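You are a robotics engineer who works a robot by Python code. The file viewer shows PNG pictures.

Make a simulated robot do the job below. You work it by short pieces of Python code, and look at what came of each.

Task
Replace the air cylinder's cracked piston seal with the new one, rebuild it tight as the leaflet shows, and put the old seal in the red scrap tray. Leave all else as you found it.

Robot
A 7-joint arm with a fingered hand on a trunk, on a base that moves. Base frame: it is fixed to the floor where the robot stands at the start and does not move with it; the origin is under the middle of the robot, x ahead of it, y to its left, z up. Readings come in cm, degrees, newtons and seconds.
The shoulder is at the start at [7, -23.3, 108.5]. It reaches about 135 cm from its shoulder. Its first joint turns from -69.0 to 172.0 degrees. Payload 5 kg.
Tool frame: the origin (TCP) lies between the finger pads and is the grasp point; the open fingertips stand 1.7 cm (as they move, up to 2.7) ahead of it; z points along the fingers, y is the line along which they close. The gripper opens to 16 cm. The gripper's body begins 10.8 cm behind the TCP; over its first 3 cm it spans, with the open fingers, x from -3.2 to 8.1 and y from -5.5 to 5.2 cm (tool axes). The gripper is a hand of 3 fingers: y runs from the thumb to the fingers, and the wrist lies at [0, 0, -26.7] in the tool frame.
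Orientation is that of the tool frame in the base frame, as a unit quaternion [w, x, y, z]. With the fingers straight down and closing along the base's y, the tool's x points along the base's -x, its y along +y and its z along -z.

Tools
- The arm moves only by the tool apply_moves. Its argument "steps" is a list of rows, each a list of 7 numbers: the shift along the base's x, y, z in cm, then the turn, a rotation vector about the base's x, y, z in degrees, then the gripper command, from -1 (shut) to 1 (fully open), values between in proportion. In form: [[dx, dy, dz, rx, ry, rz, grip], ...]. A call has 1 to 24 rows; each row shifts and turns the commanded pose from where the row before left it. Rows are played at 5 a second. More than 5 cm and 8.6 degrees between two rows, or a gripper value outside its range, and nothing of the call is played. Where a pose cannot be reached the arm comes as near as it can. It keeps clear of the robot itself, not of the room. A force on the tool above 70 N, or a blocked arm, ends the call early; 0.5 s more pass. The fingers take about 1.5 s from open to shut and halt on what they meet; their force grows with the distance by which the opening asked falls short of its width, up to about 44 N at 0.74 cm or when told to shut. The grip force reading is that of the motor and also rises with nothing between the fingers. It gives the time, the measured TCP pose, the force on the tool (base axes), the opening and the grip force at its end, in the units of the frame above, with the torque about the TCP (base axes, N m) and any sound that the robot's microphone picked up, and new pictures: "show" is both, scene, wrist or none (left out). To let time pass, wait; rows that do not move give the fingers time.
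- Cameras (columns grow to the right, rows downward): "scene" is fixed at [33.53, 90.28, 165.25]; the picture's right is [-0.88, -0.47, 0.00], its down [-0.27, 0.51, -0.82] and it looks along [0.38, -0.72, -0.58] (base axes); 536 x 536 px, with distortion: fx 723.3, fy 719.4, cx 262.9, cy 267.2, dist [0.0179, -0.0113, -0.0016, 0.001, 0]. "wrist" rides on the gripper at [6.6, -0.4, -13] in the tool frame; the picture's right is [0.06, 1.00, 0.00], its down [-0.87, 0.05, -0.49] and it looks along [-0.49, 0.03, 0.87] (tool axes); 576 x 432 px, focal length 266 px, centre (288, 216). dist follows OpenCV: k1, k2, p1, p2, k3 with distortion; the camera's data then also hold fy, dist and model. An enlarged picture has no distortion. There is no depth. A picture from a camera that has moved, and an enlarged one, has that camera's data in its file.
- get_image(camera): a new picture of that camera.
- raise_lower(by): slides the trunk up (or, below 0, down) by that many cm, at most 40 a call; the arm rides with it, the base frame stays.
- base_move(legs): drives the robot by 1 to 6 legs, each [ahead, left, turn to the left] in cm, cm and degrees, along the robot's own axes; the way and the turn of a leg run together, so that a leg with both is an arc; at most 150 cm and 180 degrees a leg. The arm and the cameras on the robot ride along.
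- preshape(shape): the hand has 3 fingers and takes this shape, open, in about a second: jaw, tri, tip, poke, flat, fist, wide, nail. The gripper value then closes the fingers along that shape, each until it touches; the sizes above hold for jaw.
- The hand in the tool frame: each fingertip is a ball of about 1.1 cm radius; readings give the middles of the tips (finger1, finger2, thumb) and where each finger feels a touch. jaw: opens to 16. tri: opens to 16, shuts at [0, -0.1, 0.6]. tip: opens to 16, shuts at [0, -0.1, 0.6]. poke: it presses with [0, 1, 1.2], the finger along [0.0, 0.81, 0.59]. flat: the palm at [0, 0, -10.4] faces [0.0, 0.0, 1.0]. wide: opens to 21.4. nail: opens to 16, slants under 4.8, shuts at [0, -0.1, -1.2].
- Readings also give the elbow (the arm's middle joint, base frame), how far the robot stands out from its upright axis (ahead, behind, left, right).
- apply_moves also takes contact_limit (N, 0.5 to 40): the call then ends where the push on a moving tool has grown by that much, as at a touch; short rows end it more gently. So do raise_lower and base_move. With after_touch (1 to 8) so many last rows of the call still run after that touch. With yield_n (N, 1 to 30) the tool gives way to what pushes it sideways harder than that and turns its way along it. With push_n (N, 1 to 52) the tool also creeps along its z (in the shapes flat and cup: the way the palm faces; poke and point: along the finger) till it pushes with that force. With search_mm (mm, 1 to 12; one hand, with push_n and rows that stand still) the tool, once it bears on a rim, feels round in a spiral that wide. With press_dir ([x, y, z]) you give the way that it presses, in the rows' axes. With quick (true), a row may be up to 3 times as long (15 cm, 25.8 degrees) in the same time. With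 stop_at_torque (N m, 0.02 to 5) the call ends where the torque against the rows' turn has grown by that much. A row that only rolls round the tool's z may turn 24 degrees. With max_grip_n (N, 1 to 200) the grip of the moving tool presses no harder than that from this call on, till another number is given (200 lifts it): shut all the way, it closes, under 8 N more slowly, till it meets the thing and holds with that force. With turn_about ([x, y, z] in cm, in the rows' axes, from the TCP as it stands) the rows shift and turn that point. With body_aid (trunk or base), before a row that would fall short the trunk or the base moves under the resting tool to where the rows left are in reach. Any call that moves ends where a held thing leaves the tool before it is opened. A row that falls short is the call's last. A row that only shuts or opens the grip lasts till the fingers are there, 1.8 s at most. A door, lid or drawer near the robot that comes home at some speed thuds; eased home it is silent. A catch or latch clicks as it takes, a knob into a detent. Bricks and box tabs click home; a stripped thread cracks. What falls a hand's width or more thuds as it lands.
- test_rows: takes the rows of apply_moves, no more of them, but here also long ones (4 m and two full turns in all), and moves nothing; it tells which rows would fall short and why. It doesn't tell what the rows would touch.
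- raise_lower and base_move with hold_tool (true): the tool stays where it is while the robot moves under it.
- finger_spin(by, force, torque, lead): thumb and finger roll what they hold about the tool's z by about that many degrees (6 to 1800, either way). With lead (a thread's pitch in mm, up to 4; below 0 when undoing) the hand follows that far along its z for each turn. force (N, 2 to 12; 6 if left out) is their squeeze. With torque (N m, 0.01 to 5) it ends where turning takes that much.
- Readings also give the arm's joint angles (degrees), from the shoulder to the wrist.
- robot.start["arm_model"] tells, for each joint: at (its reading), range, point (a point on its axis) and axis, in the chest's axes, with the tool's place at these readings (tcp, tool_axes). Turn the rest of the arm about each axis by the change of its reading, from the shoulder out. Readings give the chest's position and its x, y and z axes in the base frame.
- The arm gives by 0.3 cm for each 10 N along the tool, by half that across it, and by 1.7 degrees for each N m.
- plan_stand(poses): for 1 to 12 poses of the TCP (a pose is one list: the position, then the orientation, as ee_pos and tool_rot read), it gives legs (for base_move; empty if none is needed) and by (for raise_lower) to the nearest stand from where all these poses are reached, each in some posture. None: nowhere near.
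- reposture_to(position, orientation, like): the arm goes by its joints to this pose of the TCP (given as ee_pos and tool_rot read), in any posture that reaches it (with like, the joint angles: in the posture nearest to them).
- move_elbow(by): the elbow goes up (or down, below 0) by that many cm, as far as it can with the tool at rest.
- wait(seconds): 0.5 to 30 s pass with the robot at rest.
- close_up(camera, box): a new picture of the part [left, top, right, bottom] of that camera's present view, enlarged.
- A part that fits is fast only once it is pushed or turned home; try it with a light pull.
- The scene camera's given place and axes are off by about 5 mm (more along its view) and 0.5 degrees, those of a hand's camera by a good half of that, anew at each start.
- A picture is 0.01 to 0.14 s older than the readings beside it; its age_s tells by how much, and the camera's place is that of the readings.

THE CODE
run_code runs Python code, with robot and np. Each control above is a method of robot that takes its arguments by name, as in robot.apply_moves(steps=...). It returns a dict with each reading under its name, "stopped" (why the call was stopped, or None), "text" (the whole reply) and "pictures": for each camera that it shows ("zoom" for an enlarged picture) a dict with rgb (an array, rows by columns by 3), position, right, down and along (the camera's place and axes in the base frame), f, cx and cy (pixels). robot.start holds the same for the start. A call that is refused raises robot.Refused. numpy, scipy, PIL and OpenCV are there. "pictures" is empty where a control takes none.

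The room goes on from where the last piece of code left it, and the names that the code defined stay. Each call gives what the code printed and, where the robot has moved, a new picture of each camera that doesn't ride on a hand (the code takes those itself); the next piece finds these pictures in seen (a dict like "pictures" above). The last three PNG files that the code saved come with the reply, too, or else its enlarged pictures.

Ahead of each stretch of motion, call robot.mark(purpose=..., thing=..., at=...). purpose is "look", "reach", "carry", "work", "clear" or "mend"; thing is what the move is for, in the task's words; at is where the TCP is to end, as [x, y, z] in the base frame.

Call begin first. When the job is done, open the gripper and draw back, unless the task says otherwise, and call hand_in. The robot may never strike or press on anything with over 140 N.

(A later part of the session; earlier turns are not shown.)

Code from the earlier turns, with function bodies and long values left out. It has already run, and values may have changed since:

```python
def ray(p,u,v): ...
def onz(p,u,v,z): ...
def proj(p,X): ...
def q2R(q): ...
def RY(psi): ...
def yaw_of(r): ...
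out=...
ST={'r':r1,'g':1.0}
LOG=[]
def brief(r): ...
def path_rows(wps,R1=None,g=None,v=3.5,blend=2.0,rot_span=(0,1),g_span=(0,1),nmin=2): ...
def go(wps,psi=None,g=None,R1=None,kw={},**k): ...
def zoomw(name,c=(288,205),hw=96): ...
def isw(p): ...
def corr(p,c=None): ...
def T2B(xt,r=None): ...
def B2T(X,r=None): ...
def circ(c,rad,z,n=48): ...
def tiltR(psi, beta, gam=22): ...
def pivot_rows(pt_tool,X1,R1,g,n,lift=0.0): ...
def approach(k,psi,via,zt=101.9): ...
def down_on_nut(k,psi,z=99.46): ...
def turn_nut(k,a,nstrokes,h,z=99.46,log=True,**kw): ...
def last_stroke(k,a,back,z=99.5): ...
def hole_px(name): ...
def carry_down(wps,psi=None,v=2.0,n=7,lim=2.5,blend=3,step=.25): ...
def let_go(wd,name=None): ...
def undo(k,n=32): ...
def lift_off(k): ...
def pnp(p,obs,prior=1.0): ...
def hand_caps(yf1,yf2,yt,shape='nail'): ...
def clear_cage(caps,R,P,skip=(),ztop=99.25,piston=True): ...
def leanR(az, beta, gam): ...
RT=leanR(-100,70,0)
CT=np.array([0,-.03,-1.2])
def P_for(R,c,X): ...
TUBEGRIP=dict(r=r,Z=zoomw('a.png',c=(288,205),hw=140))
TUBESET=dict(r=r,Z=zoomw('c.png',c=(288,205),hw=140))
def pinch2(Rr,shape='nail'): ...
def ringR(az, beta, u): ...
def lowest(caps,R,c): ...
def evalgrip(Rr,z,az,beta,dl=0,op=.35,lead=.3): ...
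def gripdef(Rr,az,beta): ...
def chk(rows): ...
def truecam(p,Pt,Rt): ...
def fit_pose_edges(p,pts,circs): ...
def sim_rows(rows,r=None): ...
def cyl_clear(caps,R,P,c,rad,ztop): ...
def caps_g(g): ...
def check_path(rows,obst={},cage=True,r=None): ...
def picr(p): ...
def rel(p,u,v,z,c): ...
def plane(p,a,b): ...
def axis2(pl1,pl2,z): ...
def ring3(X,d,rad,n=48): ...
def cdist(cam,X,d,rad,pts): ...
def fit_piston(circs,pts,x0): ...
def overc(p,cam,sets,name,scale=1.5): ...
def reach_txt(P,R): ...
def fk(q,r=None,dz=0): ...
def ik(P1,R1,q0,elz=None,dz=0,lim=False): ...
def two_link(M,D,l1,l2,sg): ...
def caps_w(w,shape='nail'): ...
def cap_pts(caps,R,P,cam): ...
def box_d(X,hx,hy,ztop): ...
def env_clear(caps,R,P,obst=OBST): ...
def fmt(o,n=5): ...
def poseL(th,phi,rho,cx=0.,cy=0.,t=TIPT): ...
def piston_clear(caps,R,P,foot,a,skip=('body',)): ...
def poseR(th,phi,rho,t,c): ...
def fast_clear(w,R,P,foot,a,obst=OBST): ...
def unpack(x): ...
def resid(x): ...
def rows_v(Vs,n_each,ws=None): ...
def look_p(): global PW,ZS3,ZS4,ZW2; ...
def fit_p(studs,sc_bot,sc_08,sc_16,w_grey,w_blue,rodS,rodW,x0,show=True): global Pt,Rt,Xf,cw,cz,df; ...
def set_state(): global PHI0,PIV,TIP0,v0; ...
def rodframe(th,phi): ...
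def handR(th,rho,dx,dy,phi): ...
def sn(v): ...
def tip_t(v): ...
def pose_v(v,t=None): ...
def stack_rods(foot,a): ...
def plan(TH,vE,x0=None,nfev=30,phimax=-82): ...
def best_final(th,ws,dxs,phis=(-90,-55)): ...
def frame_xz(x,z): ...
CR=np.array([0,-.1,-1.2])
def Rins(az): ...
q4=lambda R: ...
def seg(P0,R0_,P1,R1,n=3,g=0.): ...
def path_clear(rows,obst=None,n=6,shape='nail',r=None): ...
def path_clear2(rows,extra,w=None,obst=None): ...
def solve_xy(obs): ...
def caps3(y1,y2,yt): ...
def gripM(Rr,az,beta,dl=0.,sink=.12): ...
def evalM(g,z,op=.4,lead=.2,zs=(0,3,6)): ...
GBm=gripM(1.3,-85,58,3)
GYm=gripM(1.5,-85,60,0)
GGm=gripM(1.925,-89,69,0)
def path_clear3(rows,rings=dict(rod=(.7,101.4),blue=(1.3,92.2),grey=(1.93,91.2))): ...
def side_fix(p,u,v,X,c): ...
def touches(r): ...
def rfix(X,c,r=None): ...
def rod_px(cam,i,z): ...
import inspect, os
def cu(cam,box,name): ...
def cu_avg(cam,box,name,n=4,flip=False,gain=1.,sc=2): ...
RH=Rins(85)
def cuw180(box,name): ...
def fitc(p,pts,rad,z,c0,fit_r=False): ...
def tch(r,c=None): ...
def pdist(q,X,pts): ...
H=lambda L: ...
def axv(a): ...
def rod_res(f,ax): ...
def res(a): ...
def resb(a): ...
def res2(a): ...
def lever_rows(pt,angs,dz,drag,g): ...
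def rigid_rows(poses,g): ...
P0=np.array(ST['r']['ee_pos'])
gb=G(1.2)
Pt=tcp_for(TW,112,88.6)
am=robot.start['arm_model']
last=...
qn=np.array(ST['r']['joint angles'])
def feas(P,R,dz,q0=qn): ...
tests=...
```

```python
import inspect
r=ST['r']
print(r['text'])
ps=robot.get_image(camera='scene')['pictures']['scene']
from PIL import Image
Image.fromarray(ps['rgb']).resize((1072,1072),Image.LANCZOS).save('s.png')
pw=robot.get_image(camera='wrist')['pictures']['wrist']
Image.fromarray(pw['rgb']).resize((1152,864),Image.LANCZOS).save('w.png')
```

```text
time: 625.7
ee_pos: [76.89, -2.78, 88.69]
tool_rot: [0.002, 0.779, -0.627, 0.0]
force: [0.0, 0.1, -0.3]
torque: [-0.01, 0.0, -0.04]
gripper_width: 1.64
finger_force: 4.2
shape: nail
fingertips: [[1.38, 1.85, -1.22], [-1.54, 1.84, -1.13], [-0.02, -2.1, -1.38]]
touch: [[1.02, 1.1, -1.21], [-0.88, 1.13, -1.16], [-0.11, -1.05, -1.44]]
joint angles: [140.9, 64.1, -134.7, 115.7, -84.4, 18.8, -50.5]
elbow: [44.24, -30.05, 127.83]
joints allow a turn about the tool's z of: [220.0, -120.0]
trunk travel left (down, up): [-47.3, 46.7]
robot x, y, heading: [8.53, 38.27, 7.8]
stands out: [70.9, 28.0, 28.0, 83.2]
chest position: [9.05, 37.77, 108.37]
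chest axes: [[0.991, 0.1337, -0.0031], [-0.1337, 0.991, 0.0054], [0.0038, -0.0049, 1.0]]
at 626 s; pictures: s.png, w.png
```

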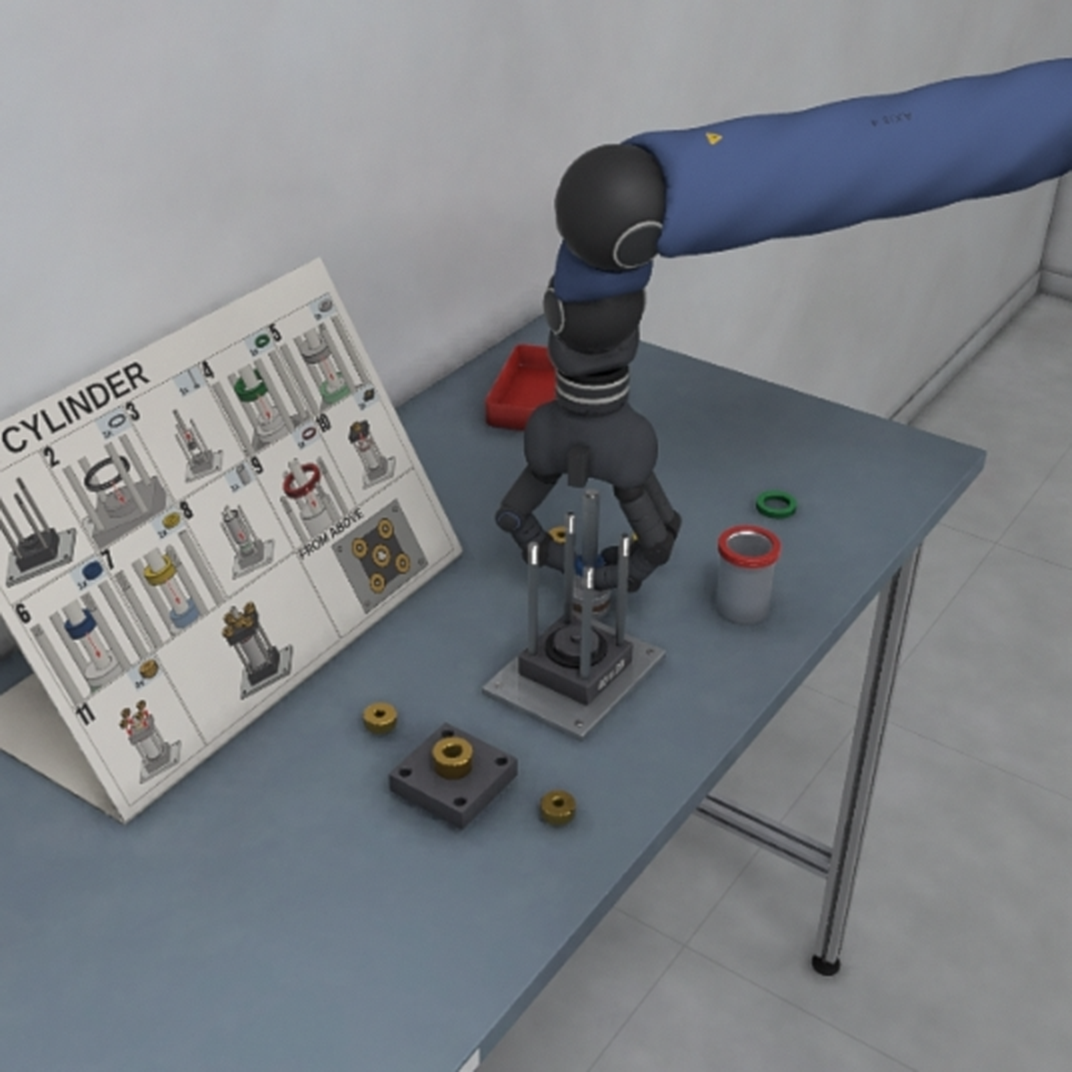

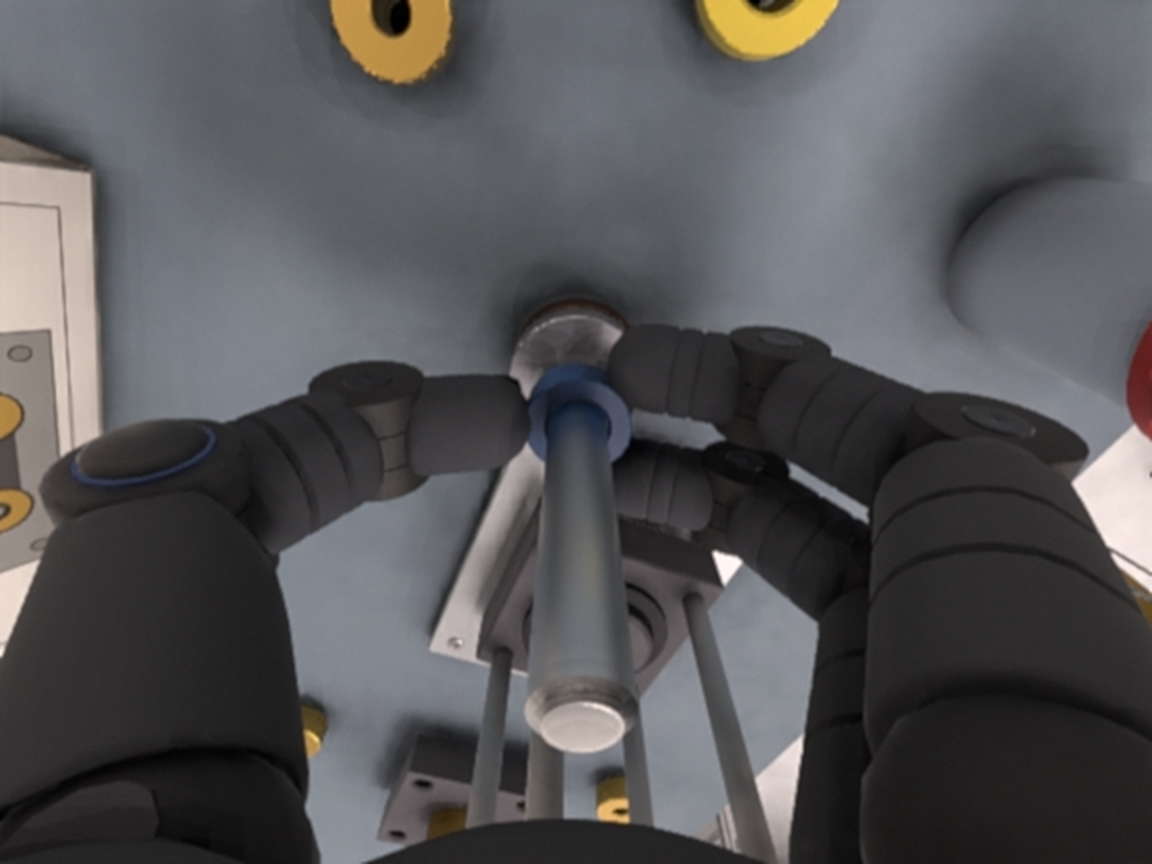

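```python
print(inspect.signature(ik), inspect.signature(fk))
q0=np.array(r['joint angles'] if 'joint angles' in r else r['joint_angles'])
print(q0, [k for k in r.keys()])
out=fk(q0); print([np.round(o,2) for o in out] if isinstance(out,tuple) else out)
res=ik(np.array([76.89,-2.78,88.69]),RY(102),q0); print(res)
```

```text
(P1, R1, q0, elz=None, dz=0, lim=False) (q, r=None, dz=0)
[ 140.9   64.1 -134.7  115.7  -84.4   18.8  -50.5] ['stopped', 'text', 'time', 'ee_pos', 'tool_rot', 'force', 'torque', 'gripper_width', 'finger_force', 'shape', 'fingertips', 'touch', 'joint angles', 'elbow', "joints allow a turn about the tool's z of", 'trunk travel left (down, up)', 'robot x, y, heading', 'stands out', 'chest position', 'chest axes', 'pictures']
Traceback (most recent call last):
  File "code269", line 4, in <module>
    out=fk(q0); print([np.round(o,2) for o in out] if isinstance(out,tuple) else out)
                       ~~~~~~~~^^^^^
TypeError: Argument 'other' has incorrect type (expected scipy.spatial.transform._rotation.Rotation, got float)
at 626 s; pictures: none, as the robot has not moved
```

```python
out=fk(q0); print(out)
res=ik(np.array([76.89,-2.78,88.69]),RY(102),q0); print(res)
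print(robot.start['arm_model'])
```

```text
(array([76.54335352, -2.36885553, 89.05325533]), Rotation.from_matrix(array([[ 2.13771072e-01, -9.76883785e-01, -2.09334833e-05],
                            [-9.76841350e-01, -2.13761586e-01, -9.32525199e-03],
                            [ 9.10521269e-03,  2.01391781e-03, -9.99956519e-01]])), array([ 44.21883168, -30.30050299, 127.61823903]))
(array([ 140.64345712,   64.51755248, -134.89366071,  115.00500427,
        -84.06008069,   18.70768777,  -51.02884643]), np.float64(1.2539199900629683e-06))
{'at': [-9.85, 140.47, 17.17, 104.84, -75.09, 47.48, 34.08], 'range': [[-66.0, 170.0], [-23.0, 147.0], [-147.0, 147.0], [2.0, 144.0], [-84.0, 84.0], [-115.0, 115.0], [-172.0, 172.0]], 'point': [[6.7, -14.0, 0.14], [6.7, -22.8, 0.18], [8.89, -33.46, 13.04], [17.66, -57.48, 43.14], [57.58, -43.35, 38.6], [61.49, -49.16, 32.31], [61.52, -49.21, 26.81]], 'axis': [[0.0, -1.0, 0.0048], [-0.9857, 0.0008, 0.1684], [0.1299, -0.6329, 0.7633], [-0.1886, 0.74, 0.6456], [0.3748, -0.5534, 0.7438], [0.8286, 0.5598, -0.001], [0.0048, -0.0089, -0.9999]], 'slides': [False, False, False, False, False, False, False], 'tcp': [61.62, -49.4, 5.63], 'tool_axes': [[-1.0, 0.0006, -0.0048], [0.0007, 1.0, -0.0089], [0.0048, -0.0089, -0.9999]]}
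at 626 s; pictures: none, as the robot has not moved
```

```python
poses={'overTW':([74.94,-12.35,99.5],RY(102)),'TW':([74.94,-12.35,87.15],RY(102)),'pist':([76.6,-2.9,87.6],RY(102)),'pistUp':([76.6,-2.9,101],RY(102)),
       'tray':([97.4,-34.8,89],RY(90)),'trayUp':([90,-25,99],RY(90)),'green':([67.4,-26.2,84.85],RY(90)),'greenUp':([67.4,-26.2,93],RY(90))}
for dz in (0,8,12,16,20):
    print('dz',dz)
    for k,(P,R) in poses.items():
        q,e=ik(np.array(P),R,q0,dz=dz,lim=True)
        print('   ',k,np.round(q).astype(int),'err %.3f'%e,'elbow',np.round(fk(q,dz=dz)[2]))
qn=np.array([-15,125,5,115,-66,25,-50.])
for k,(P,R) in poses.items():
    q,e=ik(np.array(P),R,qn,dz=0,lim=True)
    print('normal',k,np.round(q).astype(int),'err %.3f'%e,'elbow',np.round(fk(q)[2]))
```

```text
dz 0
    overTW [ 158   64 -147  110  -84   24  -60] err 3.766 elbow [ 38. -32. 131.]
    TW [ 150   70 -147  112  -84   16  -61] err 0.980 elbow [ 39. -34. 125.]
    pist [ 140   65 -135  116  -83   18  -51] err 0.000 elbow [ 44. -31. 127.]
    pistUp [ 157   56 -146  111  -84   31  -55] err 0.000 elbow [ 40. -27. 138.]
    tray [ 125   52 -147   51  -82   33  -91] err 0.000 elbow [ 56. -22. 127.]
    trayUp [ 145   59 -147   78  -84   25  -74] err 2.265 elbow [ 45. -28. 132.]
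    green [ 146   80 -147  102  -84    9  -64] err 9.588 elbow [ 35. -37. 116.]
    greenUp [ 151   77 -147  101  -84   14  -63] err 12.780 elbow [ 36. -36. 120.]
dz 8
    overTW [ 152   68 -147  111  -84   19  -61] err 2.046 elbow [ 39. -33. 135.]
    TW [ 139   75 -140  113  -83    9  -61] err 0.000 elbow [ 39. -35. 127.]
    pist [ 134   66 -137  116  -77   12  -50] err 0.000 elbow [ 45. -31. 132.]
    pistUp [ 148   62 -140  114  -84   23  -52] err 0.000 elbow [ 43. -30. 139.]
    tray [ 121   54 -147   55  -74   32  -86] err 0.000 elbow [ 56. -24. 132.]
    trayUp [ 139   60 -145   79  -84   24  -74] err 0.000 elbow [ 47. -28. 137.]
    green [ 142   84 -147  104  -84    4  -65] err 5.981 elbow [ 33. -38. 121.]
    greenUp [ 146   80 -147  102  -84    9  -64] err 9.652 elbow [ 35. -37. 124.]
dz 12
    overTW [ 150   70 -147  112  -84   16  -61] err 1.073 elbow [ 39. -34. 137.]
    TW [ 136   75 -142  113  -80    7  -61] err 0.000 elbow [ 40. -35. 130.]
    pist [ 130   66 -138  116  -74    9  -49] err 0.000 elbow [ 46. -31. 135.]
    pistUp [ 142   65 -136  115  -84   19  -51] err 0.000 elbow [ 44. -31. 140.]
    tray [ 118   55 -147   56  -71   31  -83] err 0.000 elbow [ 56. -24. 134.]
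    trayUp [ 135   62 -143   80  -82   21  -73] err 0.000 elbow [ 47. -29. 138.]
    green [ 141   87 -147  105  -84    2  -66] err 4.109 elbow [ 32. -39. 122.]
    greenUp [ 144   82 -147  103  -84    7  -65] err 7.888 elbow [ 34. -38. 127.]
dz 16
    overTW [ 148   72 -147  113  -84   14  -61] err 0.000 elbow [ 38. -35. 139.]
    TW [ 132   75 -143  112  -75    5  -61] err 0.000 elbow [ 40. -35. 134.]
    pist [ 127   66 -139  116  -71    6  -49] err 0.000 elbow [ 47. -31. 137.]
    pistUp [ 138   65 -136  116  -82   16  -50] err 0.000 elbow [ 44. -31. 142.]
    tray [ 116   55 -147   57  -67   31  -81] err 0.000 elbow [ 56. -24. 136.]
    trayUp [ 133   63 -143   81  -79   20  -71] err 0.000 elbow [ 48. -29. 141.]
    green [ 63  93 -69 109 -84  -1 -67] err 0.005 elbow [ 27. -40. 125.]
    greenUp [ 142   84 -147  104  -84    5  -65] err 6.051 elbow [ 33. -38. 129.]
dz 20
    overTW [ 139   75 -140  113  -84   10  -61] err 0.000 elbow [ 39. -35. 139.]
    TW [ 128   74 -144  112  -71    3  -61] err 0.000 elbow [ 41. -35. 137.]
    pist [ 123   65 -140  115  -67    4  -50] err 0.000 elbow [ 48. -30. 140.]
    pistUp [ 135   66 -137  116  -78   13  -50] err 0.000 elbow [ 45. -31. 144.]
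    tray [ 112   55 -147   57  -63   31  -79] err 0.000 elbow [ 57. -24. 138.]
    trayUp [ 130   63 -144   81  -76   19  -70] err 0.000 elbow [ 48. -30. 143.]
    green [ 130   94 -137  107  -84   -4  -68] err 0.000 elbow [ 27. -39. 126.]
    greenUp [ 141   87 -147  105  -84    2  -66] err 4.179 elbow [ 32. -39. 131.]
normal overTW [ -9 130   6 110 -69  35 -62] err 0.000 elbow [ 34. -25. 144.]
normal TW [-16 124   5 114 -63  24 -58] err 0.000 elbow [ 37. -28. 138.]
normal pist [-23 130  14 117 -60  25 -47] err 0.000 elbow [ 42. -24. 141.]
normal pistUp [-14 135  15 113 -67  37 -51] err 0.000 elbow [ 37. -21. 146.]
normal tray [-46 138   0  62 -51  53 -70] err 0.000 elbow [ 56. -17. 135.]
normal trayUp [-28 137   4  80 -64  45 -67] err 0.000 elbow [ 46. -19. 143.]
normal green [  3 122 -20 112 -62  23 -60] err 0.000 elbow [ 27. -32. 137.]
normal greenUp [  6 125 -17 111 -68  29 -63] err 0.000 elbow [ 25. -30. 140.]
at 626 s; pictures: none, as the robot has not moved
```

```python
for za,zb in ((103,106),(105,105),(107,107)):
    qa,e=ik(np.array([76.6,-2.9,za]),RY(102),np.array([157,56,-146,111,-84,31,-55.]),lim=True)
    qb,e2=ik(np.array([74.94,-12.35,zb]),RY(102),np.array([-9,130,6,110,-69,35,-62.]),lim=True)
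    print(za,np.round(qa),e,np.round(qb),e2)
    for s in np.linspace(0,1,11):
        P,R,E=fk(qa+(qb-qa)*s)
        print('   ',round(s,1),np.round(P,1),'z axis',np.round(R.as_matrix()[:,2],2),'elbow',np.round(E))
for z in (99,101,103,105,107):
    t=robot.test_rows(steps=[[0,0,z-88.69,0,0,0,gb]]); print(z,t['text'][:300])
```

```text
103 [ 159.   55. -147.  111.  -84.   33.  -55.] 0.1327208394648891 [ -6. 134.   7. 107. -72.  41. -65.] 2.101460117617164e-05
    0.0 [ 76.7  -2.8 102.9] z axis [ 0.  0. -1.] elbow [ 40. -26. 139.]
    0.1 [77.2  2.6 95.4] z axis [-0.08  0.2  -0.98] elbow [ 44. -30. 129.]
    0.2 [76.2  4.3 89.9] z axis [-0.13  0.38 -0.91] elbow [ 44. -33. 120.]
    0.3 [74.6  2.3 86.1] z axis [-0.12  0.52 -0.84] elbow [ 40. -36. 113.]
    0.4 [72.3 -3.  83.9] z axis [-0.07  0.6  -0.8 ] elbow [ 33. -38. 109.]
    0.5 [ 69.3 -10.3  83.8] z axis [ 0.01  0.61 -0.79] elbow [ 26. -40. 110.]
    0.6 [ 66.2 -17.7  86.4] z axis [ 0.08  0.54 -0.84] elbow [ 20. -40. 115.]
    0.7 [ 64.4 -23.1  91.7] z axis [ 0.11  0.43 -0.9 ] elbow [ 16. -38. 123.]
    0.8 [ 65.2 -24.8  98.4] z axis [ 0.1   0.28 -0.95] elbow [ 17. -35. 132.]
    0.9 [ 69.1 -21.3 104. ] z axis [ 0.06  0.13 -0.99] elbow [ 23. -30. 141.]
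    1.0 [ 74.9 -12.3 106. ] z axis [ 0. -0. -1.] elbow [ 32. -23. 147.]
105 [ 160.   54. -147.  110.  -84.   34.  -56.] 0.5624987204032705 [ -7. 133.   7. 108. -72.  40. -65.] 1.715608986242591e-05
    0.0 [ 76.9  -2.3 104.7] z axis [ 0.02  0.01 -1.  ] elbow [ 39. -26. 140.]
    0.1 [77.5  3.2 96.9] z axis [-0.07  0.2  -0.98] elbow [ 44. -29. 130.]
    0.2 [76.7  5.  91.1] z axis [-0.12  0.39 -0.91] elbow [ 45. -32. 121.]
    0.3 [75.1  3.  87.1] z axis [-0.12  0.53 -0.84] elbow [ 41. -36. 113.]
    0.4 [72.8 -2.2 84.6] z axis [-0.07  0.6  -0.79] elbow [ 34. -38. 109.]
    0.5 [69.9 -9.5 84.2] z axis [ 0.01  0.61 -0.79] elbow [ 27. -40. 110.]
    0.6 [ 66.8 -16.9  86.4] z axis [ 0.08  0.55 -0.83] elbow [ 20. -40. 114.]
    0.7 [ 64.8 -22.5  91.3] z axis [ 0.11  0.43 -0.89] elbow [ 17. -38. 122.]
    0.8 [ 65.5 -24.3  97.7] z axis [ 0.1   0.28 -0.95] elbow [ 18. -35. 132.]
    0.9 [ 69.2 -21.  103.2] z axis [ 0.06  0.13 -0.99] elbow [ 23. -30. 141.]
    1.0 [ 74.9 -12.3 105. ] z axis [ 0. -0. -1.] elbow [ 32. -23. 147.]
107 [ 161.   53. -147.  109.  -84.   35.  -56.] 0.9744895599975023 [ -6. 135.   7. 107. -73.  42. -66.] 2.5091145784380296e-05
    0.0 [ 77.   -1.9 106.5] z axis [ 0.03  0.01 -1.  ] elbow [ 39. -25. 141.]
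    0.1 [77.9  3.5 98.6] z axis [-0.06  0.21 -0.97] elbow [ 44. -29. 131.]
    0.2 [77.1  5.3 92.6] z axis [-0.12  0.4  -0.91] elbow [ 45. -32. 121.]
    0.3 [75.6  3.1 88.4] z axis [-0.12  0.54 -0.83] elbow [ 41. -35. 113.]
    0.4 [73.2 -2.4 85.8] z axis [-0.07  0.62 -0.78] elbow [ 34. -38. 109.]
    0.5 [70.1 -9.9 85.3] z axis [ 0.02  0.63 -0.78] elbow [ 26. -40. 110.]
    0.6 [ 66.8 -17.5  87.6] z axis [ 0.09  0.57 -0.82] elbow [ 20. -40. 115.]
    0.7 [ 64.6 -23.2  92.7] z axis [ 0.12  0.45 -0.89] elbow [ 16. -38. 123.]
    0.8 [ 65.2 -24.9  99.4] z axis [ 0.11  0.29 -0.95] elbow [ 17. -35. 132.]
    0.9 [ 69.  -21.4 105.1] z axis [ 0.07  0.13 -0.99] elbow [ 22. -29. 141.]
    1.0 [ 74.9 -12.3 107. ] z axis [ 0. -0. -1.] elbow [ 32. -22. 148.]
99 every row is in reach
fingertips at the last pose, as now bent (base frame): [[75.4, -4.5, 100.2], [74.8, -1.6, 100.2], [78.9, -2.2, 100.3]]
101 every row is in reach
fingertips at the last pose, as now bent (base frame): [[75.4, -4.5, 102.2], [74.8, -1.6, 102.2], [78.9, -2.2, 102.3]]
103 would fall short: row 1 (row 1: joint 3, 5 at its end (1 is at the shoulder); short by 1.1 cm and 0.0 degrees; another posture of the arm reaches the last pose; with body_aid the robot looks for a place from which the rows are in reach)
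fingertips at the last pose, as now bent (base frame): [[75.4, 
105 would fall short: row 1 (row 1: joint 3, 5 at its end (1 is at the shoulder); short by 3.0 cm and 0.0 degrees; another posture of the arm reaches the last pose; with body_aid the robot looks for a place from which the rows are in reach)
fingertips at the last pose, as now bent (base frame): [[75.4, 
107 would fall short: row 1 (row 1: joint 3, 5 at its end (1 is at the shoulder); short by 5.1 cm and 0.0 degrees; another posture of the arm reaches the last pose; with body_aid the robot looks for a place from which the rows are in reach)
fingertips at the last pose, as now bent (base frame): [[75.4,
at 626 s; pictures: scene
```

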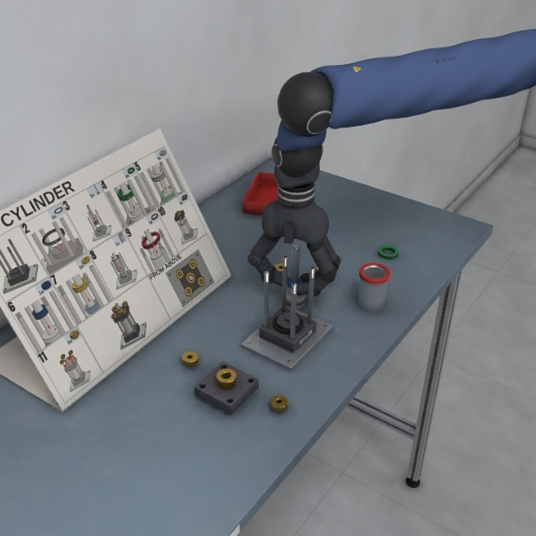

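```python
print(type(LOG),len(LOG))
e=LOG[-1]; print(type(e), list(e.keys()) if isinstance(e,dict) else e)
last=None
for e in LOG:
    try:
        rr=e if isinstance(e,dict) and 'joint angles' in e else None
        if rr is None: continue
        q=np.array(rr['joint angles'])
        if last is None or np.abs(q[:3]-last[:3]).max()>8:
            from scipy.spatial.transform import Rotation as Rot
            w=rr['tool_rot']; Rm=Rot.from_quat([w[1],w[2],w[3],w[0]]).as_matrix()
            print(rr['time'],np.round(rr['ee_pos'],0),'z',np.round(Rm[:,2],2),np.round(q).astype(int),np.round(rr['elbow']))
            last=q
    except Exception as ex: print(ex); break
```

```text
<class 'list'> 241
<class 'dict'> ['stopped', 'text', 'time', 'ee_pos', 'tool_rot', 'force', 'torque', 'gripper_width', 'finger_force', 'shape', 'fingertips', 'touch', 'joint angles', 'elbow', "joints allow a turn about the tool's z of", 'trunk travel left (down, up)', 'robot x, y, heading', 'stands out', 'chest position', 'chest axes', 'pictures']
6.5 [ 70.   4. 104.] z [-0.  0. -1.] [ -9 136  20 122 -67  40  24] [ 33. -20. 149.]
90.5 [68. -7. 96.] z [-0.01  0.   -1.  ] [ -4 128   6 124 -68  31 -29] [ 31. -27. 143.]
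99.4 [ 72. -13.  87.] z [-0.  0. -1.] [-12 121   5 118 -68  22 113] [ 35. -30. 136.]
117.4 [ 76. -14.  88.] z [-0.07  0.97 -0.23] [-27  97  12  86 -53  84 102] [ 33. -38. 114.]
126.6 [ 76. -15.  88.] z [-0.06  0.94 -0.34] [-19  99   5  87 -58  79  91] [ 32. -38. 116.]
133.4 [ 76. -14.  88.] z [-0.   -0.03 -1.  ] [-16 124   6 113 -66  23 111] [ 37. -28. 138.]
144.8 [ 76.   8. 102.] z [-0.01  0.   -1.  ] [-20 138  28 117 -66  38  66] [ 41. -17. 148.]
222.5 [84. 19. 87.] z [ 0.01  0.   -1.  ] [-46 141  44 111 -64  25  35] [ 57. -12. 138.]
229.4 [ 71.   9. 102.] z [-0.01  0.   -1.  ] [-19 133  34 123 -72  37 117] [ 40. -21. 145.]
298.8 [67. 21. 88.] z [-0.  0. -1.] [-39 137  46 134 -62  22  99] [ 52. -16. 140.]
305.1 [ 75.   3. 102.] z [-0.01  0.   -1.  ] [-18 133  27 116 -72  37 149] [ 39. -21. 144.]
394.2 [ 83. -10.  88.] z [-0.01 -0.   -1.  ] [-27 129  14 106 -63  28  95] [ 44. -23. 139.]
399.9 [ 73.   6. 102.] z [ 0.01  0.   -1.  ] [-15 137  25 120 -66  38  71] [ 38. -19. 148.]
411.2 [76. 22. 89.] z [ 0.01  0.   -1.  ] [-44 139  49 122 -66  24  90] [ 55. -13. 139.]
421.3 [ 74.   7. 103.] z [ 0.16  0.93 -0.34] [-42  83  58 119 -42  46 162] [ 25. -40. 104.]
427.1 [73.  7. 92.] z [ 0.16  0.93 -0.34] [-45  81  48 119 -38  43 154] [ 24. -40. 103.]
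437.4 [65. -8. 90.] z [ 0.16  0.93 -0.34] [-46  68  61 112 -69  53 130] [ 14. -38.  95.]
443.3 [ 74.   7. 102.] z [ 0.33  0.81 -0.48] [-37  82  60 126 -52  32 152] [ 25. -40. 104.]
461.1 [ 75. -11.  87.] z [ 0.33  0.81 -0.49] [-46  75  56 107 -61  40 120] [ 19. -39.  99.]
465.2 [ 74.   8. 102.] z [ 0.3   0.88 -0.37] [-36  79  55 124 -45  36 152] [ 24. -39. 101.]
476.0 [74.  8. 91.] z [ 0.3   0.88 -0.37] [-41  77  47 124 -40  32 142] [ 22. -39.  99.]
485.4 [73.  4. 93.] z [ 0.05  0.98 -0.17] [-37  81  37 112 -35  58 153] [ 25. -39. 101.]
487.8 [74.  3. 92.] z [-0.17  0.98 -0.05] [-39  92  23 104  -5  76 165] [ 31. -39. 110.]
496.5 [72. -8. 91.] z [-0.1   0.07 -0.99] [-13 133   1 117 -57  36  80] [ 36. -23. 145.]
514.4 [ 75.  -1. 107.] z [0.09 1.   0.  ] [ 49  99 -59 109  16  65   6] [ 23. -40. 114.]
523.6 [73.  8. 95.] z [ 0.09  1.   -0.01] [ 41  96 -61 116  11  56 -10] [ 26. -40. 112.]
526.8 [73.  7. 93.] z [-0.07  0.84 -0.53] [ 50  84 -38 113 -63  48 -26] [ 34. -38. 106.]
539.5 [73.  8. 91.] z [-0.05  0.93 -0.36] [ 40  90 -40 113 -40  55 -19] [ 30. -39. 108.]
551.8 [73.  7. 99.] z [0.09 1.   0.  ] [ 38  97 -54 117  13  56  -4] [ 25. -40. 113.]
567.5 [80. -4. 89.] z [ 0.01  0.01 -1.  ] [ 140   63 -135  111  -84   19  -37] [ 44. -30. 128.]
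614.0 [80. -2. 88.] z [ 0.13  0.34 -0.93] [ 139   77 -131  113  -73   21  -44] [ 38. -36. 118.]
623.3 [76. -3. 87.] z [-0.   -0.01 -1.  ] [ 140   65 -134  116  -84   18  -50] [ 44. -31. 127.]
at 626 s; pictures: none, as the robot has not moved
```

```python
from scipy.spatial.transform import Rotation as Rot
def jpath(qa,qb,show=False):
    Ps=[];Z=[]
    for s in np.linspace(0,1,21):
        P,R,E=fk(qa+(qb-qa)*s); Ps.append(P); Z.append(R.as_matrix()[:,2])
    Ps=np.array(Ps)
    d=Ps[-1]-Ps[0]; t=np.clip((Ps-Ps[0])@d/max(d@d,1e-9),0,1); dev=np.linalg.norm(Ps-(Ps[0]+t[:,None]*d),axis=1).max()
    if show:
        for P,z in list(zip(Ps,Z))[::2]: print('      ',np.round(P,1),np.round(z,2))
    return round(Ps[:,2].min(),1),round(dev,1),np.round(Ps.min(0),1),np.round(Ps.max(0),1)
R0=RY(102)
qb,_=ik(np.array([74.94,-12.35,105]),R0,np.array([-9,130,6,110,-69,35,-62.]),lim=True)
for beta in (30,40,50,60,70):
    Rl=Rot.from_rotvec(np.radians(beta)*np.array([1,0,0.]))*R0
    for Pv in ([75,-8,106],):
        for elz in (112,118,124):
            qa,e=ik(np.array(Pv,float),Rl,np.array([140,78,-131,113,-70,30,-44.]),elz=elz,lim=True)
            qs,e2=ik(np.array(Pv,float),Rl,np.array([-15,110,5,113,-60,40,-44.]),elz=elz+4,lim=True)
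            print(beta,elz,np.round(Rl.as_matrix()[:,2],2),np.round(qa).astype(int),'%.2f'%e,'to vertical',jpath(qa,qb)[:2],'| same pose',np.round(qs).astype(int),'%.2f'%e2,jpath(qa,qs)[:2])
```

```text
30 112 [-0.    0.5  -0.87] [ 166   73 -147  102  -84   46  -66] 1.47 to vertical (np.float64(89.0), np.float64(20.9)) | same pose [ -9 110  25 101 -84  49 -69] 0.16 (np.float64(95.8), np.float64(10.8))
30 118 [-0.    0.5  -0.87] [ 165   73 -147  102  -84   46  -66] 1.49 to vertical (np.float64(89.0), np.float64(20.9)) | same pose [ -9 110  25 101 -84  49 -69] 0.09 (np.float64(95.7), np.float64(11.0))
30 124 [-0.    0.5  -0.87] [ 165   72 -147  101  -84   46  -66] 1.51 to vertical (np.float64(88.9), np.float64(20.9)) | same pose [ -9 110  25 101 -84  49 -69] 0.01 (np.float64(95.6), np.float64(11.2))
40 112 [-0.    0.64 -0.77] [ 166   77 -147   99  -84   52  -69] 0.84 to vertical (np.float64(90.3), np.float64(21.4)) | same pose [-10 104  27  99 -84  53 -70] 0.10 (np.float64(98.4), np.float64(8.2))
40 118 [-0.    0.64 -0.77] [ 166   77 -147   99  -84   52  -69] 0.85 to vertical (np.float64(90.2), np.float64(21.4)) | same pose [-10 105  27  98 -84  54 -71] 0.02 (np.float64(98.3), np.float64(8.4))
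40 124 [-0.    0.64 -0.77] [ 166   77 -147   99  -84   52  -69] 0.86 to vertical (np.float64(90.2), np.float64(21.4)) | same pose [ -2 110  14 100 -75  58 -68] 0.00 (np.float64(97.2), np.float64(10.0))
50 112 [ 0.    0.77 -0.64] [ 166   81 -147   97  -84   57  -71] 0.14 to vertical (np.float64(91.4), np.float64(22.1)) | same pose [-13  99  32  96 -84  58 -71] 0.04 (np.float64(101.0), np.float64(5.6))
50 118 [ 0.    0.77 -0.64] [ 166   81 -147   96  -84   58  -71] 0.14 to vertical (np.float64(91.3), np.float64(22.0)) | same pose [ -2 103  16  97 -76  61 -69] 0.00 (np.float64(100.1), np.float64(7.0))
50 124 [ 0.    0.77 -0.64] [ 166   81 -147   96  -84   58  -71] 0.19 to vertical (np.float64(91.2), np.float64(22.0)) | same pose [  5 110   0 100 -60  66 -62] 0.00 (np.float64(98.3), np.float64(9.4))
60 112 [ 0.    0.87 -0.5 ] [ 150   86 -129   95  -84   62  -72] 0.02 to vertical (np.float64(94.4), np.float64(21.2)) | same pose [ -2  97  18  96 -77  65 -69] 0.00 (np.float64(103.4), np.float64(3.8))
60 118 [ 0.    0.87 -0.5 ] [ 165   85 -147   95  -81   63  -71] 0.06 to vertical (np.float64(92.4), np.float64(22.3)) | same pose [ 10 104  -3  98 -59  70 -60] 0.00 (np.float64(101.1), np.float64(6.2))
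60 124 [ 0.    0.87 -0.5 ] [ 165   84 -147   95  -81   63  -71] 0.15 to vertical (np.float64(92.3), np.float64(22.3)) | same pose [ 12 111 -15 100 -35  74 -47] 0.00 (np.float64(99.2), np.float64(8.9))
70 112 [ 0.    0.94 -0.34] [ 165   89 -147   95  -76   68  -68] 0.04 to vertical (np.float64(93.6), np.float64(22.5)) | same pose [ 24  98 -16  97 -55  74 -56] 0.00 (np.float64(103.8), np.float64(3.1))
70 118 [ 0.    0.94 -0.34] [ 164   89 -147   94  -76   69  -68] 0.15 to vertical (np.float64(93.5), np.float64(22.4)) | same pose [ 21 105 -23 100 -26  77 -39] 0.00 (np.float64(101.8), np.float64(5.8))
70 124 [ 0.    0.94 -0.34] [ 164   89 -147   94  -76   69  -68] 0.26 to vertical (np.float64(93.5), np.float64(22.3)) | same pose [ 13 112 -28 100   9  77 -17] 0.00 (np.float64(99.7), np.float64(9.1))
at 626 s; pictures: none, as the robot has not moved
```

```python
print('GGm',GGm if not isinstance(GGm,tuple) else [np.round(x.as_matrix(),2) if hasattr(x,'as_matrix') else np.round(x,2) for x in GGm])
print('GYm',[np.round(x.as_matrix(),2) if hasattr(x,'as_matrix') else np.round(x,2) for x in GYm] if isinstance(GYm,tuple) else GYm)
print('GBm',[np.round(x.as_matrix(),2) if hasattr(x,'as_matrix') else np.round(x,2) for x in GBm] if isinstance(GBm,tuple) else GBm)
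print('RH',np.round(RH.as_matrix(),2),'CR',CR); print('RT',np.round(RT.as_matrix(),2),CT)
print(TUBEGRIP if not isinstance(TUBEGRIP,dict) else {k:TUBEGRIP[k] for k in ('ee_pos','tool_rot','gripper_width','fingertips','touch')})
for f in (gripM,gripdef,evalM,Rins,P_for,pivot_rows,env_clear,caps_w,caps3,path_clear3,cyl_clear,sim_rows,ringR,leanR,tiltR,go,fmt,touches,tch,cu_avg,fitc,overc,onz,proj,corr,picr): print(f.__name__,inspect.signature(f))
```

```text
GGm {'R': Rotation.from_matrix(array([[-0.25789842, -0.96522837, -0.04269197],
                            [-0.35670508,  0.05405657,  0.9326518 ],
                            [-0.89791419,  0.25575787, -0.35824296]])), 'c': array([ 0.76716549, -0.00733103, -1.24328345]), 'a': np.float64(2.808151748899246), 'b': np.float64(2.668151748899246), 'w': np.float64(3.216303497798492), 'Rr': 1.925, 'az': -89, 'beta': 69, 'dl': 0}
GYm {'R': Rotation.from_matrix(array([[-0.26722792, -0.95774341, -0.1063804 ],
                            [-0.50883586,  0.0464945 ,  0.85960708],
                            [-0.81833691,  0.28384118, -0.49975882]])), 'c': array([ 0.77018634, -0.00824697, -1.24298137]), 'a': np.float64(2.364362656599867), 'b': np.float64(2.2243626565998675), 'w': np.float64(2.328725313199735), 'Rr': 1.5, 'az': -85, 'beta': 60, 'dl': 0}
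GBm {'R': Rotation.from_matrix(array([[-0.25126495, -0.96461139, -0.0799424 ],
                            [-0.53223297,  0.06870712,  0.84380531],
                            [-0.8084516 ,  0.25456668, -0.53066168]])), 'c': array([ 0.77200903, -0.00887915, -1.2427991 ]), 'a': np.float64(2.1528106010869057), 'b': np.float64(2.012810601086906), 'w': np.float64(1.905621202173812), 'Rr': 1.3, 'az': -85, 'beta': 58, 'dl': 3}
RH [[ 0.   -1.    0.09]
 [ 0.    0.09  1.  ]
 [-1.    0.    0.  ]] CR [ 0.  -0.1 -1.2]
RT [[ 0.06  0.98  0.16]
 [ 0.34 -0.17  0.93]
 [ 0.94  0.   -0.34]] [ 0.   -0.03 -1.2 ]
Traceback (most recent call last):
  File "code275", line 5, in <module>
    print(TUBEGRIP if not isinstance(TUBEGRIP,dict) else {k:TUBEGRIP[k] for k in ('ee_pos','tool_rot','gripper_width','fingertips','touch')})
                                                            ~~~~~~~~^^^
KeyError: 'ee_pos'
at 626 s; pictures: none, as the robot has not moved
```

```python
print(TUBEGRIP); print(TUBESET if not isinstance(TUBESET,dict) else {k:v for k,v in TUBESET.items() if k not in('pictures','text')})
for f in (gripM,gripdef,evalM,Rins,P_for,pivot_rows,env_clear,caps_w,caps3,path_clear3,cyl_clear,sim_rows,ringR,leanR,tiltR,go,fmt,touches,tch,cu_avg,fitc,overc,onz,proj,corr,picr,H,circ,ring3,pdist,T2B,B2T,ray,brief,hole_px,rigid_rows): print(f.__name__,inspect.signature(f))
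qf=np.array([128,74,-144,112,-71,3,-61.])
P2={'overTW':([74.94,-12.35,99.5],RY(102)),'TW':([74.94,-12.35,87.15],RY(102)),'pistUp':([76.6,-2.9,101],RY(102)),
    'tray':([97.4,-34.8,89],RY(90)),'trayUp':([90,-25,99],RY(90)),'green':([67.4,-26.2,84.85],RY(90)),'greenUp':([67.4,-26.2,89],RY(90)),'greenUp2':([71,-19,92],RY(90)),
    'RHtable':([76.57,-1.47,95.2],RH),'RHup':([75,3,111.4],RH),'RHcage':([73.46,7.64,99.12],RH),
    'GGtw':([75.2,-10.9,89.6],GGm['R']),'GGup':([73.64,7.6,103],GGm['R']),'GGcage':([73.64,7.6,90.5],GGm['R']),'GYtw':([75.2,-11,87.1],GYm['R']),
    'RTtab':([64,-7.7,88.9],RT),'RTup':([73.5,7,107],RT),'cap':([75.75,22.47,87.8],RY(-7.6)),'capUp':([73.2,6,104],RY(-7.6)),'nutA':([70.4,3.9,99.4],RY(58.9)),'nutD':([75.57,3.2,99.4],RY(-73.5-22))}
for dz in (12,24,30):
    print('dz',dz)
    for k,(P,R) in P2.items():
        best=None
        for q7 in (-60,60,150):
            qq=qf.copy(); qq[6]=q7
            q,e=ik(np.array(P,float),R,qq,dz=dz,lim=True)
            if best is None or e<best[1]-1e-3: best=(q,e)
        q,e=best
        print('   ',k,np.round(q).astype(int),'err %.2f'%e,'elbow',np.round(fk(q,dz=dz)[2]))
```

```text
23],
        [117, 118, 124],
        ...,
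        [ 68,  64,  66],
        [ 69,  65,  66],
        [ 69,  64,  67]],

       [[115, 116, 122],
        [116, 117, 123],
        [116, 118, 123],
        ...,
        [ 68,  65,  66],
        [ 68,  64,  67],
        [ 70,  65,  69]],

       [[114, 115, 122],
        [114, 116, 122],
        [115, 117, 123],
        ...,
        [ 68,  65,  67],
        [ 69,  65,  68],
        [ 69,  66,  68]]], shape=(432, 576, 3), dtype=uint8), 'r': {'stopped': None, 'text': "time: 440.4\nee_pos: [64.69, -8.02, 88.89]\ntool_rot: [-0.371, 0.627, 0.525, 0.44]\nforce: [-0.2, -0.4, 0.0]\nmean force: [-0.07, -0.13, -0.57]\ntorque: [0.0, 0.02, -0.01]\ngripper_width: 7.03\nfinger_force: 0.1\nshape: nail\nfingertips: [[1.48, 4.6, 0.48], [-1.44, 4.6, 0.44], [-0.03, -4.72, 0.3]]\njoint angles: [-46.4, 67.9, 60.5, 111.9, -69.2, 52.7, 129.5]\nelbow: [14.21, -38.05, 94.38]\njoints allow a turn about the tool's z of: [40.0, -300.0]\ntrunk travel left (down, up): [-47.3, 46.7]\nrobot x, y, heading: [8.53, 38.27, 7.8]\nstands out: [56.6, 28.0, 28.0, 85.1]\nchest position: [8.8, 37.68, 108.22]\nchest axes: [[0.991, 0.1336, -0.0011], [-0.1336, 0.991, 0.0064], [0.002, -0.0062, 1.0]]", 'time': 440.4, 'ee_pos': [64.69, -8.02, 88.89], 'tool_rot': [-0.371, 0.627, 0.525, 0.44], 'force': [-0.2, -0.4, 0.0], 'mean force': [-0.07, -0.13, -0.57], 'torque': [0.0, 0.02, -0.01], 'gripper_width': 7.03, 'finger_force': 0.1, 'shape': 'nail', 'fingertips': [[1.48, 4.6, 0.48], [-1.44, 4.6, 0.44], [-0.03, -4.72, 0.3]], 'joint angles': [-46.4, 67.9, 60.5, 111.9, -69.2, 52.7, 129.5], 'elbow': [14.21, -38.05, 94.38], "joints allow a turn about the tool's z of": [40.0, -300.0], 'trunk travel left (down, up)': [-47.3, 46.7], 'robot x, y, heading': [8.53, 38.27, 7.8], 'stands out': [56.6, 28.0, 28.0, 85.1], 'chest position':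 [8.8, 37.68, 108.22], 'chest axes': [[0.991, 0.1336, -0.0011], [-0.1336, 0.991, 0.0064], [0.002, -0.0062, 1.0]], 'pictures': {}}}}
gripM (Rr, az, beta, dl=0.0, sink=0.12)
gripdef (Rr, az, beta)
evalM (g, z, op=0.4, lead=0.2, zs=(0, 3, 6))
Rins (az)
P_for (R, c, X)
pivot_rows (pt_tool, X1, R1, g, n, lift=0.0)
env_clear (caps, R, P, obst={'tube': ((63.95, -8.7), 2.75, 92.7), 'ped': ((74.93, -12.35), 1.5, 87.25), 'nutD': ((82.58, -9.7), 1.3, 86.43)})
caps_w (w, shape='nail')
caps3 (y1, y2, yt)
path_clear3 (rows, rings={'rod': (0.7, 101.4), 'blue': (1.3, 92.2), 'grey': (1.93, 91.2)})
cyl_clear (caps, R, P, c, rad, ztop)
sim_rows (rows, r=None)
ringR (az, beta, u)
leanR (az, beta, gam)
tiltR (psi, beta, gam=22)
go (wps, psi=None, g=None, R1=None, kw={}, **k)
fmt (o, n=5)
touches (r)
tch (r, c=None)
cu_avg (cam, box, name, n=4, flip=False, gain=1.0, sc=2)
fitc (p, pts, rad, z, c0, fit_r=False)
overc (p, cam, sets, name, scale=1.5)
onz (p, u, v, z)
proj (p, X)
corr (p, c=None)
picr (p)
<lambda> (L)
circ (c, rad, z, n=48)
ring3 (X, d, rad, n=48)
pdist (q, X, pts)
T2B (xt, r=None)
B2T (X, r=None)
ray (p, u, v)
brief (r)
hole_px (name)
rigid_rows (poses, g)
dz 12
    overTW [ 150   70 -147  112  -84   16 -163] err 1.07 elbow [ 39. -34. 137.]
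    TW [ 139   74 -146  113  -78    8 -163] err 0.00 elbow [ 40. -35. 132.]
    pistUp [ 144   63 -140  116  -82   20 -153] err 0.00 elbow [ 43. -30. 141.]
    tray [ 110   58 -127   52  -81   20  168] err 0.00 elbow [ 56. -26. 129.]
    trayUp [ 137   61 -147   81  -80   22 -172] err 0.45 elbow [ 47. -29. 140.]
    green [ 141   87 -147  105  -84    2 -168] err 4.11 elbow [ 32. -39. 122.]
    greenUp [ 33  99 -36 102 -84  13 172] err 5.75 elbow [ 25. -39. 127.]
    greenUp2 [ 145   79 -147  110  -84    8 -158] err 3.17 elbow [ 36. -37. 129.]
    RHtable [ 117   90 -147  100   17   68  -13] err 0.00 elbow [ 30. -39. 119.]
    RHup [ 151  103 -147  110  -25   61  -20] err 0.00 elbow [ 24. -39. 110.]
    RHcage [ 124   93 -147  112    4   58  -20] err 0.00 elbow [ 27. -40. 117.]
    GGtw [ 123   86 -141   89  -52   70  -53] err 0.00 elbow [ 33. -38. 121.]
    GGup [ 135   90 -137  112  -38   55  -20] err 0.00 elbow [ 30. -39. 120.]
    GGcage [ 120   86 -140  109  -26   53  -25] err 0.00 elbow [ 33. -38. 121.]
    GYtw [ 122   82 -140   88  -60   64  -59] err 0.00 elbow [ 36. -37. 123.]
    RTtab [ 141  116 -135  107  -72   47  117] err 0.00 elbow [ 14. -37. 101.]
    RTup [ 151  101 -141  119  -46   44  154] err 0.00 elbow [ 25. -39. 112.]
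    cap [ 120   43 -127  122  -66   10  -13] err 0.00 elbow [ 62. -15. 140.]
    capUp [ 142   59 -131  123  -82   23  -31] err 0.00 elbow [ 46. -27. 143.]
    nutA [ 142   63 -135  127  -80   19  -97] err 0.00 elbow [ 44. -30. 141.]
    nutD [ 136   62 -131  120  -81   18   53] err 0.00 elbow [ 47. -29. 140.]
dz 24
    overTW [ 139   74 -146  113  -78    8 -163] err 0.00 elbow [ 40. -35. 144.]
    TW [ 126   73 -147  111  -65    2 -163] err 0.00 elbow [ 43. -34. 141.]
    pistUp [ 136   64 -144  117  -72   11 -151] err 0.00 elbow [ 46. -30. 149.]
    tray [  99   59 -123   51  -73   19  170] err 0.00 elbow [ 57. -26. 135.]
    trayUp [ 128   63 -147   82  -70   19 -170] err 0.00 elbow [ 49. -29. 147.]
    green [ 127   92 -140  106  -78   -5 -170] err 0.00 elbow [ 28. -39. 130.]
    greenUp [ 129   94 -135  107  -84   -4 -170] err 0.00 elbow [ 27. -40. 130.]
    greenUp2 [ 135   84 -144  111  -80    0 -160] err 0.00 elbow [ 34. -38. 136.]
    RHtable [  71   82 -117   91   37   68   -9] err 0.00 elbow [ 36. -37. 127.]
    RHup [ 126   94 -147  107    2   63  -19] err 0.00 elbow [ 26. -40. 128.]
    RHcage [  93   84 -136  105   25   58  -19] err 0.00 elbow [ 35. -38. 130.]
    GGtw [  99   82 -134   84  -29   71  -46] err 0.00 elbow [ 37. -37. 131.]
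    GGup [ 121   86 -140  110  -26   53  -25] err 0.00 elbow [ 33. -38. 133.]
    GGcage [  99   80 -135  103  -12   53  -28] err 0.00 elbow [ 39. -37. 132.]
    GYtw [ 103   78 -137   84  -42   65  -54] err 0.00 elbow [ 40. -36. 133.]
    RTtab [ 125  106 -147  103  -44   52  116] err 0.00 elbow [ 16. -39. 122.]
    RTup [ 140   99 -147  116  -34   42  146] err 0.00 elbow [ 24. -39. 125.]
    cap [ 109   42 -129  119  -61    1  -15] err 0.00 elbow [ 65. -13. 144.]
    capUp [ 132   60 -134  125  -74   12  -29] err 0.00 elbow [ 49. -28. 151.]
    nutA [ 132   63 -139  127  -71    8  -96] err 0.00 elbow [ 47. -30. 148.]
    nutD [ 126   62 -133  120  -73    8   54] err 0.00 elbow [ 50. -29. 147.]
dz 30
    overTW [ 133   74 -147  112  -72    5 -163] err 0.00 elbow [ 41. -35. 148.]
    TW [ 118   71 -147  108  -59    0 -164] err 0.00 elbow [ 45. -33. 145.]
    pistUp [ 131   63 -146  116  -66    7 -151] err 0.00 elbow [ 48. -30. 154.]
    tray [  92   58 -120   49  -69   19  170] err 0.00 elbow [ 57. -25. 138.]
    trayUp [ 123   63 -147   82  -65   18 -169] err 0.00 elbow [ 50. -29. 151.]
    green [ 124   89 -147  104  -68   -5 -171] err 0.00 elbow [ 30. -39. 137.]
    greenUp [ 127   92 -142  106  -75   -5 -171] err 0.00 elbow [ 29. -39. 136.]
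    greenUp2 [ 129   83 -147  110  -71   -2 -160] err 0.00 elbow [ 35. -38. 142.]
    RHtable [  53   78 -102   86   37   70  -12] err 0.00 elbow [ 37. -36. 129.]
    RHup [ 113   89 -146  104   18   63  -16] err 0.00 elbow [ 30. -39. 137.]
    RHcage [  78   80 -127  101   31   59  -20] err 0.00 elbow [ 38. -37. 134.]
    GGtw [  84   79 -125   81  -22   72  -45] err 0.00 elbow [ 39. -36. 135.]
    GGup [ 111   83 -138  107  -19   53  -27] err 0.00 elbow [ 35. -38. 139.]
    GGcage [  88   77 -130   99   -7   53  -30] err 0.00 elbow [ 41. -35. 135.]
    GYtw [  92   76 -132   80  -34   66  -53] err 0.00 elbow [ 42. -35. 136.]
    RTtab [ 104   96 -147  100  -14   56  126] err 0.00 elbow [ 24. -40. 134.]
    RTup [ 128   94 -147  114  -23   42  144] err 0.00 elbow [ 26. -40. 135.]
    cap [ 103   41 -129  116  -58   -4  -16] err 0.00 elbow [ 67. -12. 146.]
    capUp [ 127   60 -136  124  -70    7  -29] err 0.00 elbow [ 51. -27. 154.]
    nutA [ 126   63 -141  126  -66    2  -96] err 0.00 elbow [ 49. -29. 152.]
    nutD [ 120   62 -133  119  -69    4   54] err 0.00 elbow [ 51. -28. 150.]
at 626 s; pictures: none, as the robot has not moved
```

```python
import types,dis
R0=Rot.from_matrix(np.diag([-1.,1,-1]))
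print(np.round(RY(102).as_matrix(),3))
def gl(code):
    s={i.argval for i in dis.get_instructions(code) if i.opname in('LOAD_GLOBAL','LOAD_NAME')}
    for c in code.co_consts:
        if isinstance(c,types.CodeType): s|=gl(c)
    return s
G_=globals(); use={}
for n_,f_ in list(G_.items()):
    if isinstance(f_,types.FunctionType) and f_.__globals__ is G_:
        for g_ in gl(f_.__code__):
            if g_ in G_ and not callable(G_[g_]) and not isinstance(G_[g_],types.ModuleType): use.setdefault(g_,[]).append(n_)
for k_,v_ in use.items(): print(k_,v_)
```

```text
[[ 0.208 -0.978  0.   ]
 [-0.978 -0.208  0.   ]
 [-0.     0.    -1.   ]]
R0 ['RY']
AX ['fk']
ST ['fk', 'do', 'path_rows', 'zoomw', 'fullw', 'T2B', 'B2T', 'strokes', 'hole_tool', 'nut_est', 'turn_nut', 'pivot_rows', 'last_stroke', 'let_go', 'lift_off', 'sim_rows', 'f', 'set_state', 'path_clear', 'rfix', 'lever_rows', 'rigid_rows']
AM ['fk']
Q0 ['fk']
AP ['fk']
QR ['ik']
lo ['ikb']
hi ['ikb']
robot ['do', 'zoomw', 'zooms', 'fullw', 'approach', 'let_go', 'undo', 'lift_off', 'chk', 'reach_txt', 'cu', 'cu_avg', 'cuw180']
LOG ['do']
S0 ['zooms']
OBS ['add', 'bundle']
CAL ['corr', 'bundle']
PT ['bundle', 'nutzoom', 'strokes', 'nut_top', 'nut_h', 'approach', 'down_on_nut']
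TOBS ['bundle']
r2 ['knuckle']
zs ['knuckle']
F2 ['knuckle']
YAW ['cyl']
CC ['cyl', 'clear_cage', 'evalgrip', 'box_d', 'evalM', 'path_clear3', 'touches']
GO ['stroke', 'last_stroke']
GC ['stroke', 'pull', 'undo']
PSI ['strokes', 'turn_nut', 'approach', 'down_on_nut', 'undo']
BIAS ['nut_est']
rng ['ball']
SW ['undo']
SPOT ['lift_off']
RODS ['clear_cage', 'env_clear', 'fast_clear', 'stack_rods', 'rod_px']
RC ['picr']
OC ['picr']
PHI0 ['rodframe', 'set_state']
PIV ['rodframe']
Ra ['reach_txt']
Pa ['reach_txt']
RY7 ['box_d']
TT ['env_clear', 'piston_clear', 'fast_clear']
ZT ['env_clear', 'fast_clear']
dxm ['cost']
th ['cost']
vE ['unpack']
v0 ['unpack', 'tip_t', 'set_state', 'plan']
sc ['unpack', 'resid', 'plan']
TH ['unpack']
TIP0 ['tip_t', 'set_state']
ZS3 ['fit_p']
cz ['fit_p']
ZS4 ['fit_p']
PW ['fit_p']
Xf ['fit_p', 'set_state']
df ['fit_p', 'set_state']
Pt ['fit_p', 'set_state']
ZW2 ['fit_p']
Rt ['fit_p', 'set_state']
cw ['fit_p']
qn ['plan', 'best_final']
NM ['plan', 'best_final']
OBST ['path_clear', 'path_clear2']
SP ['tch']
qw ['rod_res']
rodL ['rod_res']
rodR ['rod_res']
qz ['resb', 'res2']
bl_b ['resb']
bl_t ['resb']
bore ['resb']
gr_t ['res2']
fl_b ['res2']
aW ['lever_rows']
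nW ['lever_rows']
at 626 s; pictures: none, as the robot has not moved
```

```python
robot.mark(purpose="carry",thing="blue collar",at=[74.9,-12.3,87.2])
r=robot.raise_lower(by=12,contact_limit=2.5); ST['r']=r; LOG.append(r)
print(r['text'])
p=zoomw('w.png',(288,215),90)
```

```text
time: 633.8
ee_pos: [76.88, -2.76, 100.67]
tool_rot: [0.003, 0.779, -0.627, 0.0]
force: [-0.1, -0.5, -0.4]
torque: [0.0, 0.0, 0.02]
gripper_width: 1.64
finger_force: 4.6
shape: nail
fingertips: [[1.38, 1.85, -1.22], [-1.54, 1.84, -1.13], [-0.02, -2.1, -1.38]]
touch: [[0.97, 1.1, -1.24], [-0.93, 1.09, -1.32], [-0.04, -1.02, -1.35]]
joint angles: [141.6, 63.6, -135.6, 115.8, -83.9, 19.2, -50.3]
elbow: [44.16, -29.98, 139.96]
trunk travel left (down, up): [-59.3, 34.7]
robot x, y, heading: [8.53, 38.27, 7.8]
stands out: [71.0, 28.0, 28.0, 83.1]
chest position: [9.06, 37.81, 120.2]
chest axes: [[0.991, 0.1336, -0.0032], [-0.1336, 0.991, 0.0054], [0.0039, -0.0049, 1.0]]
at 634 s; pictures: scene, w.png
```

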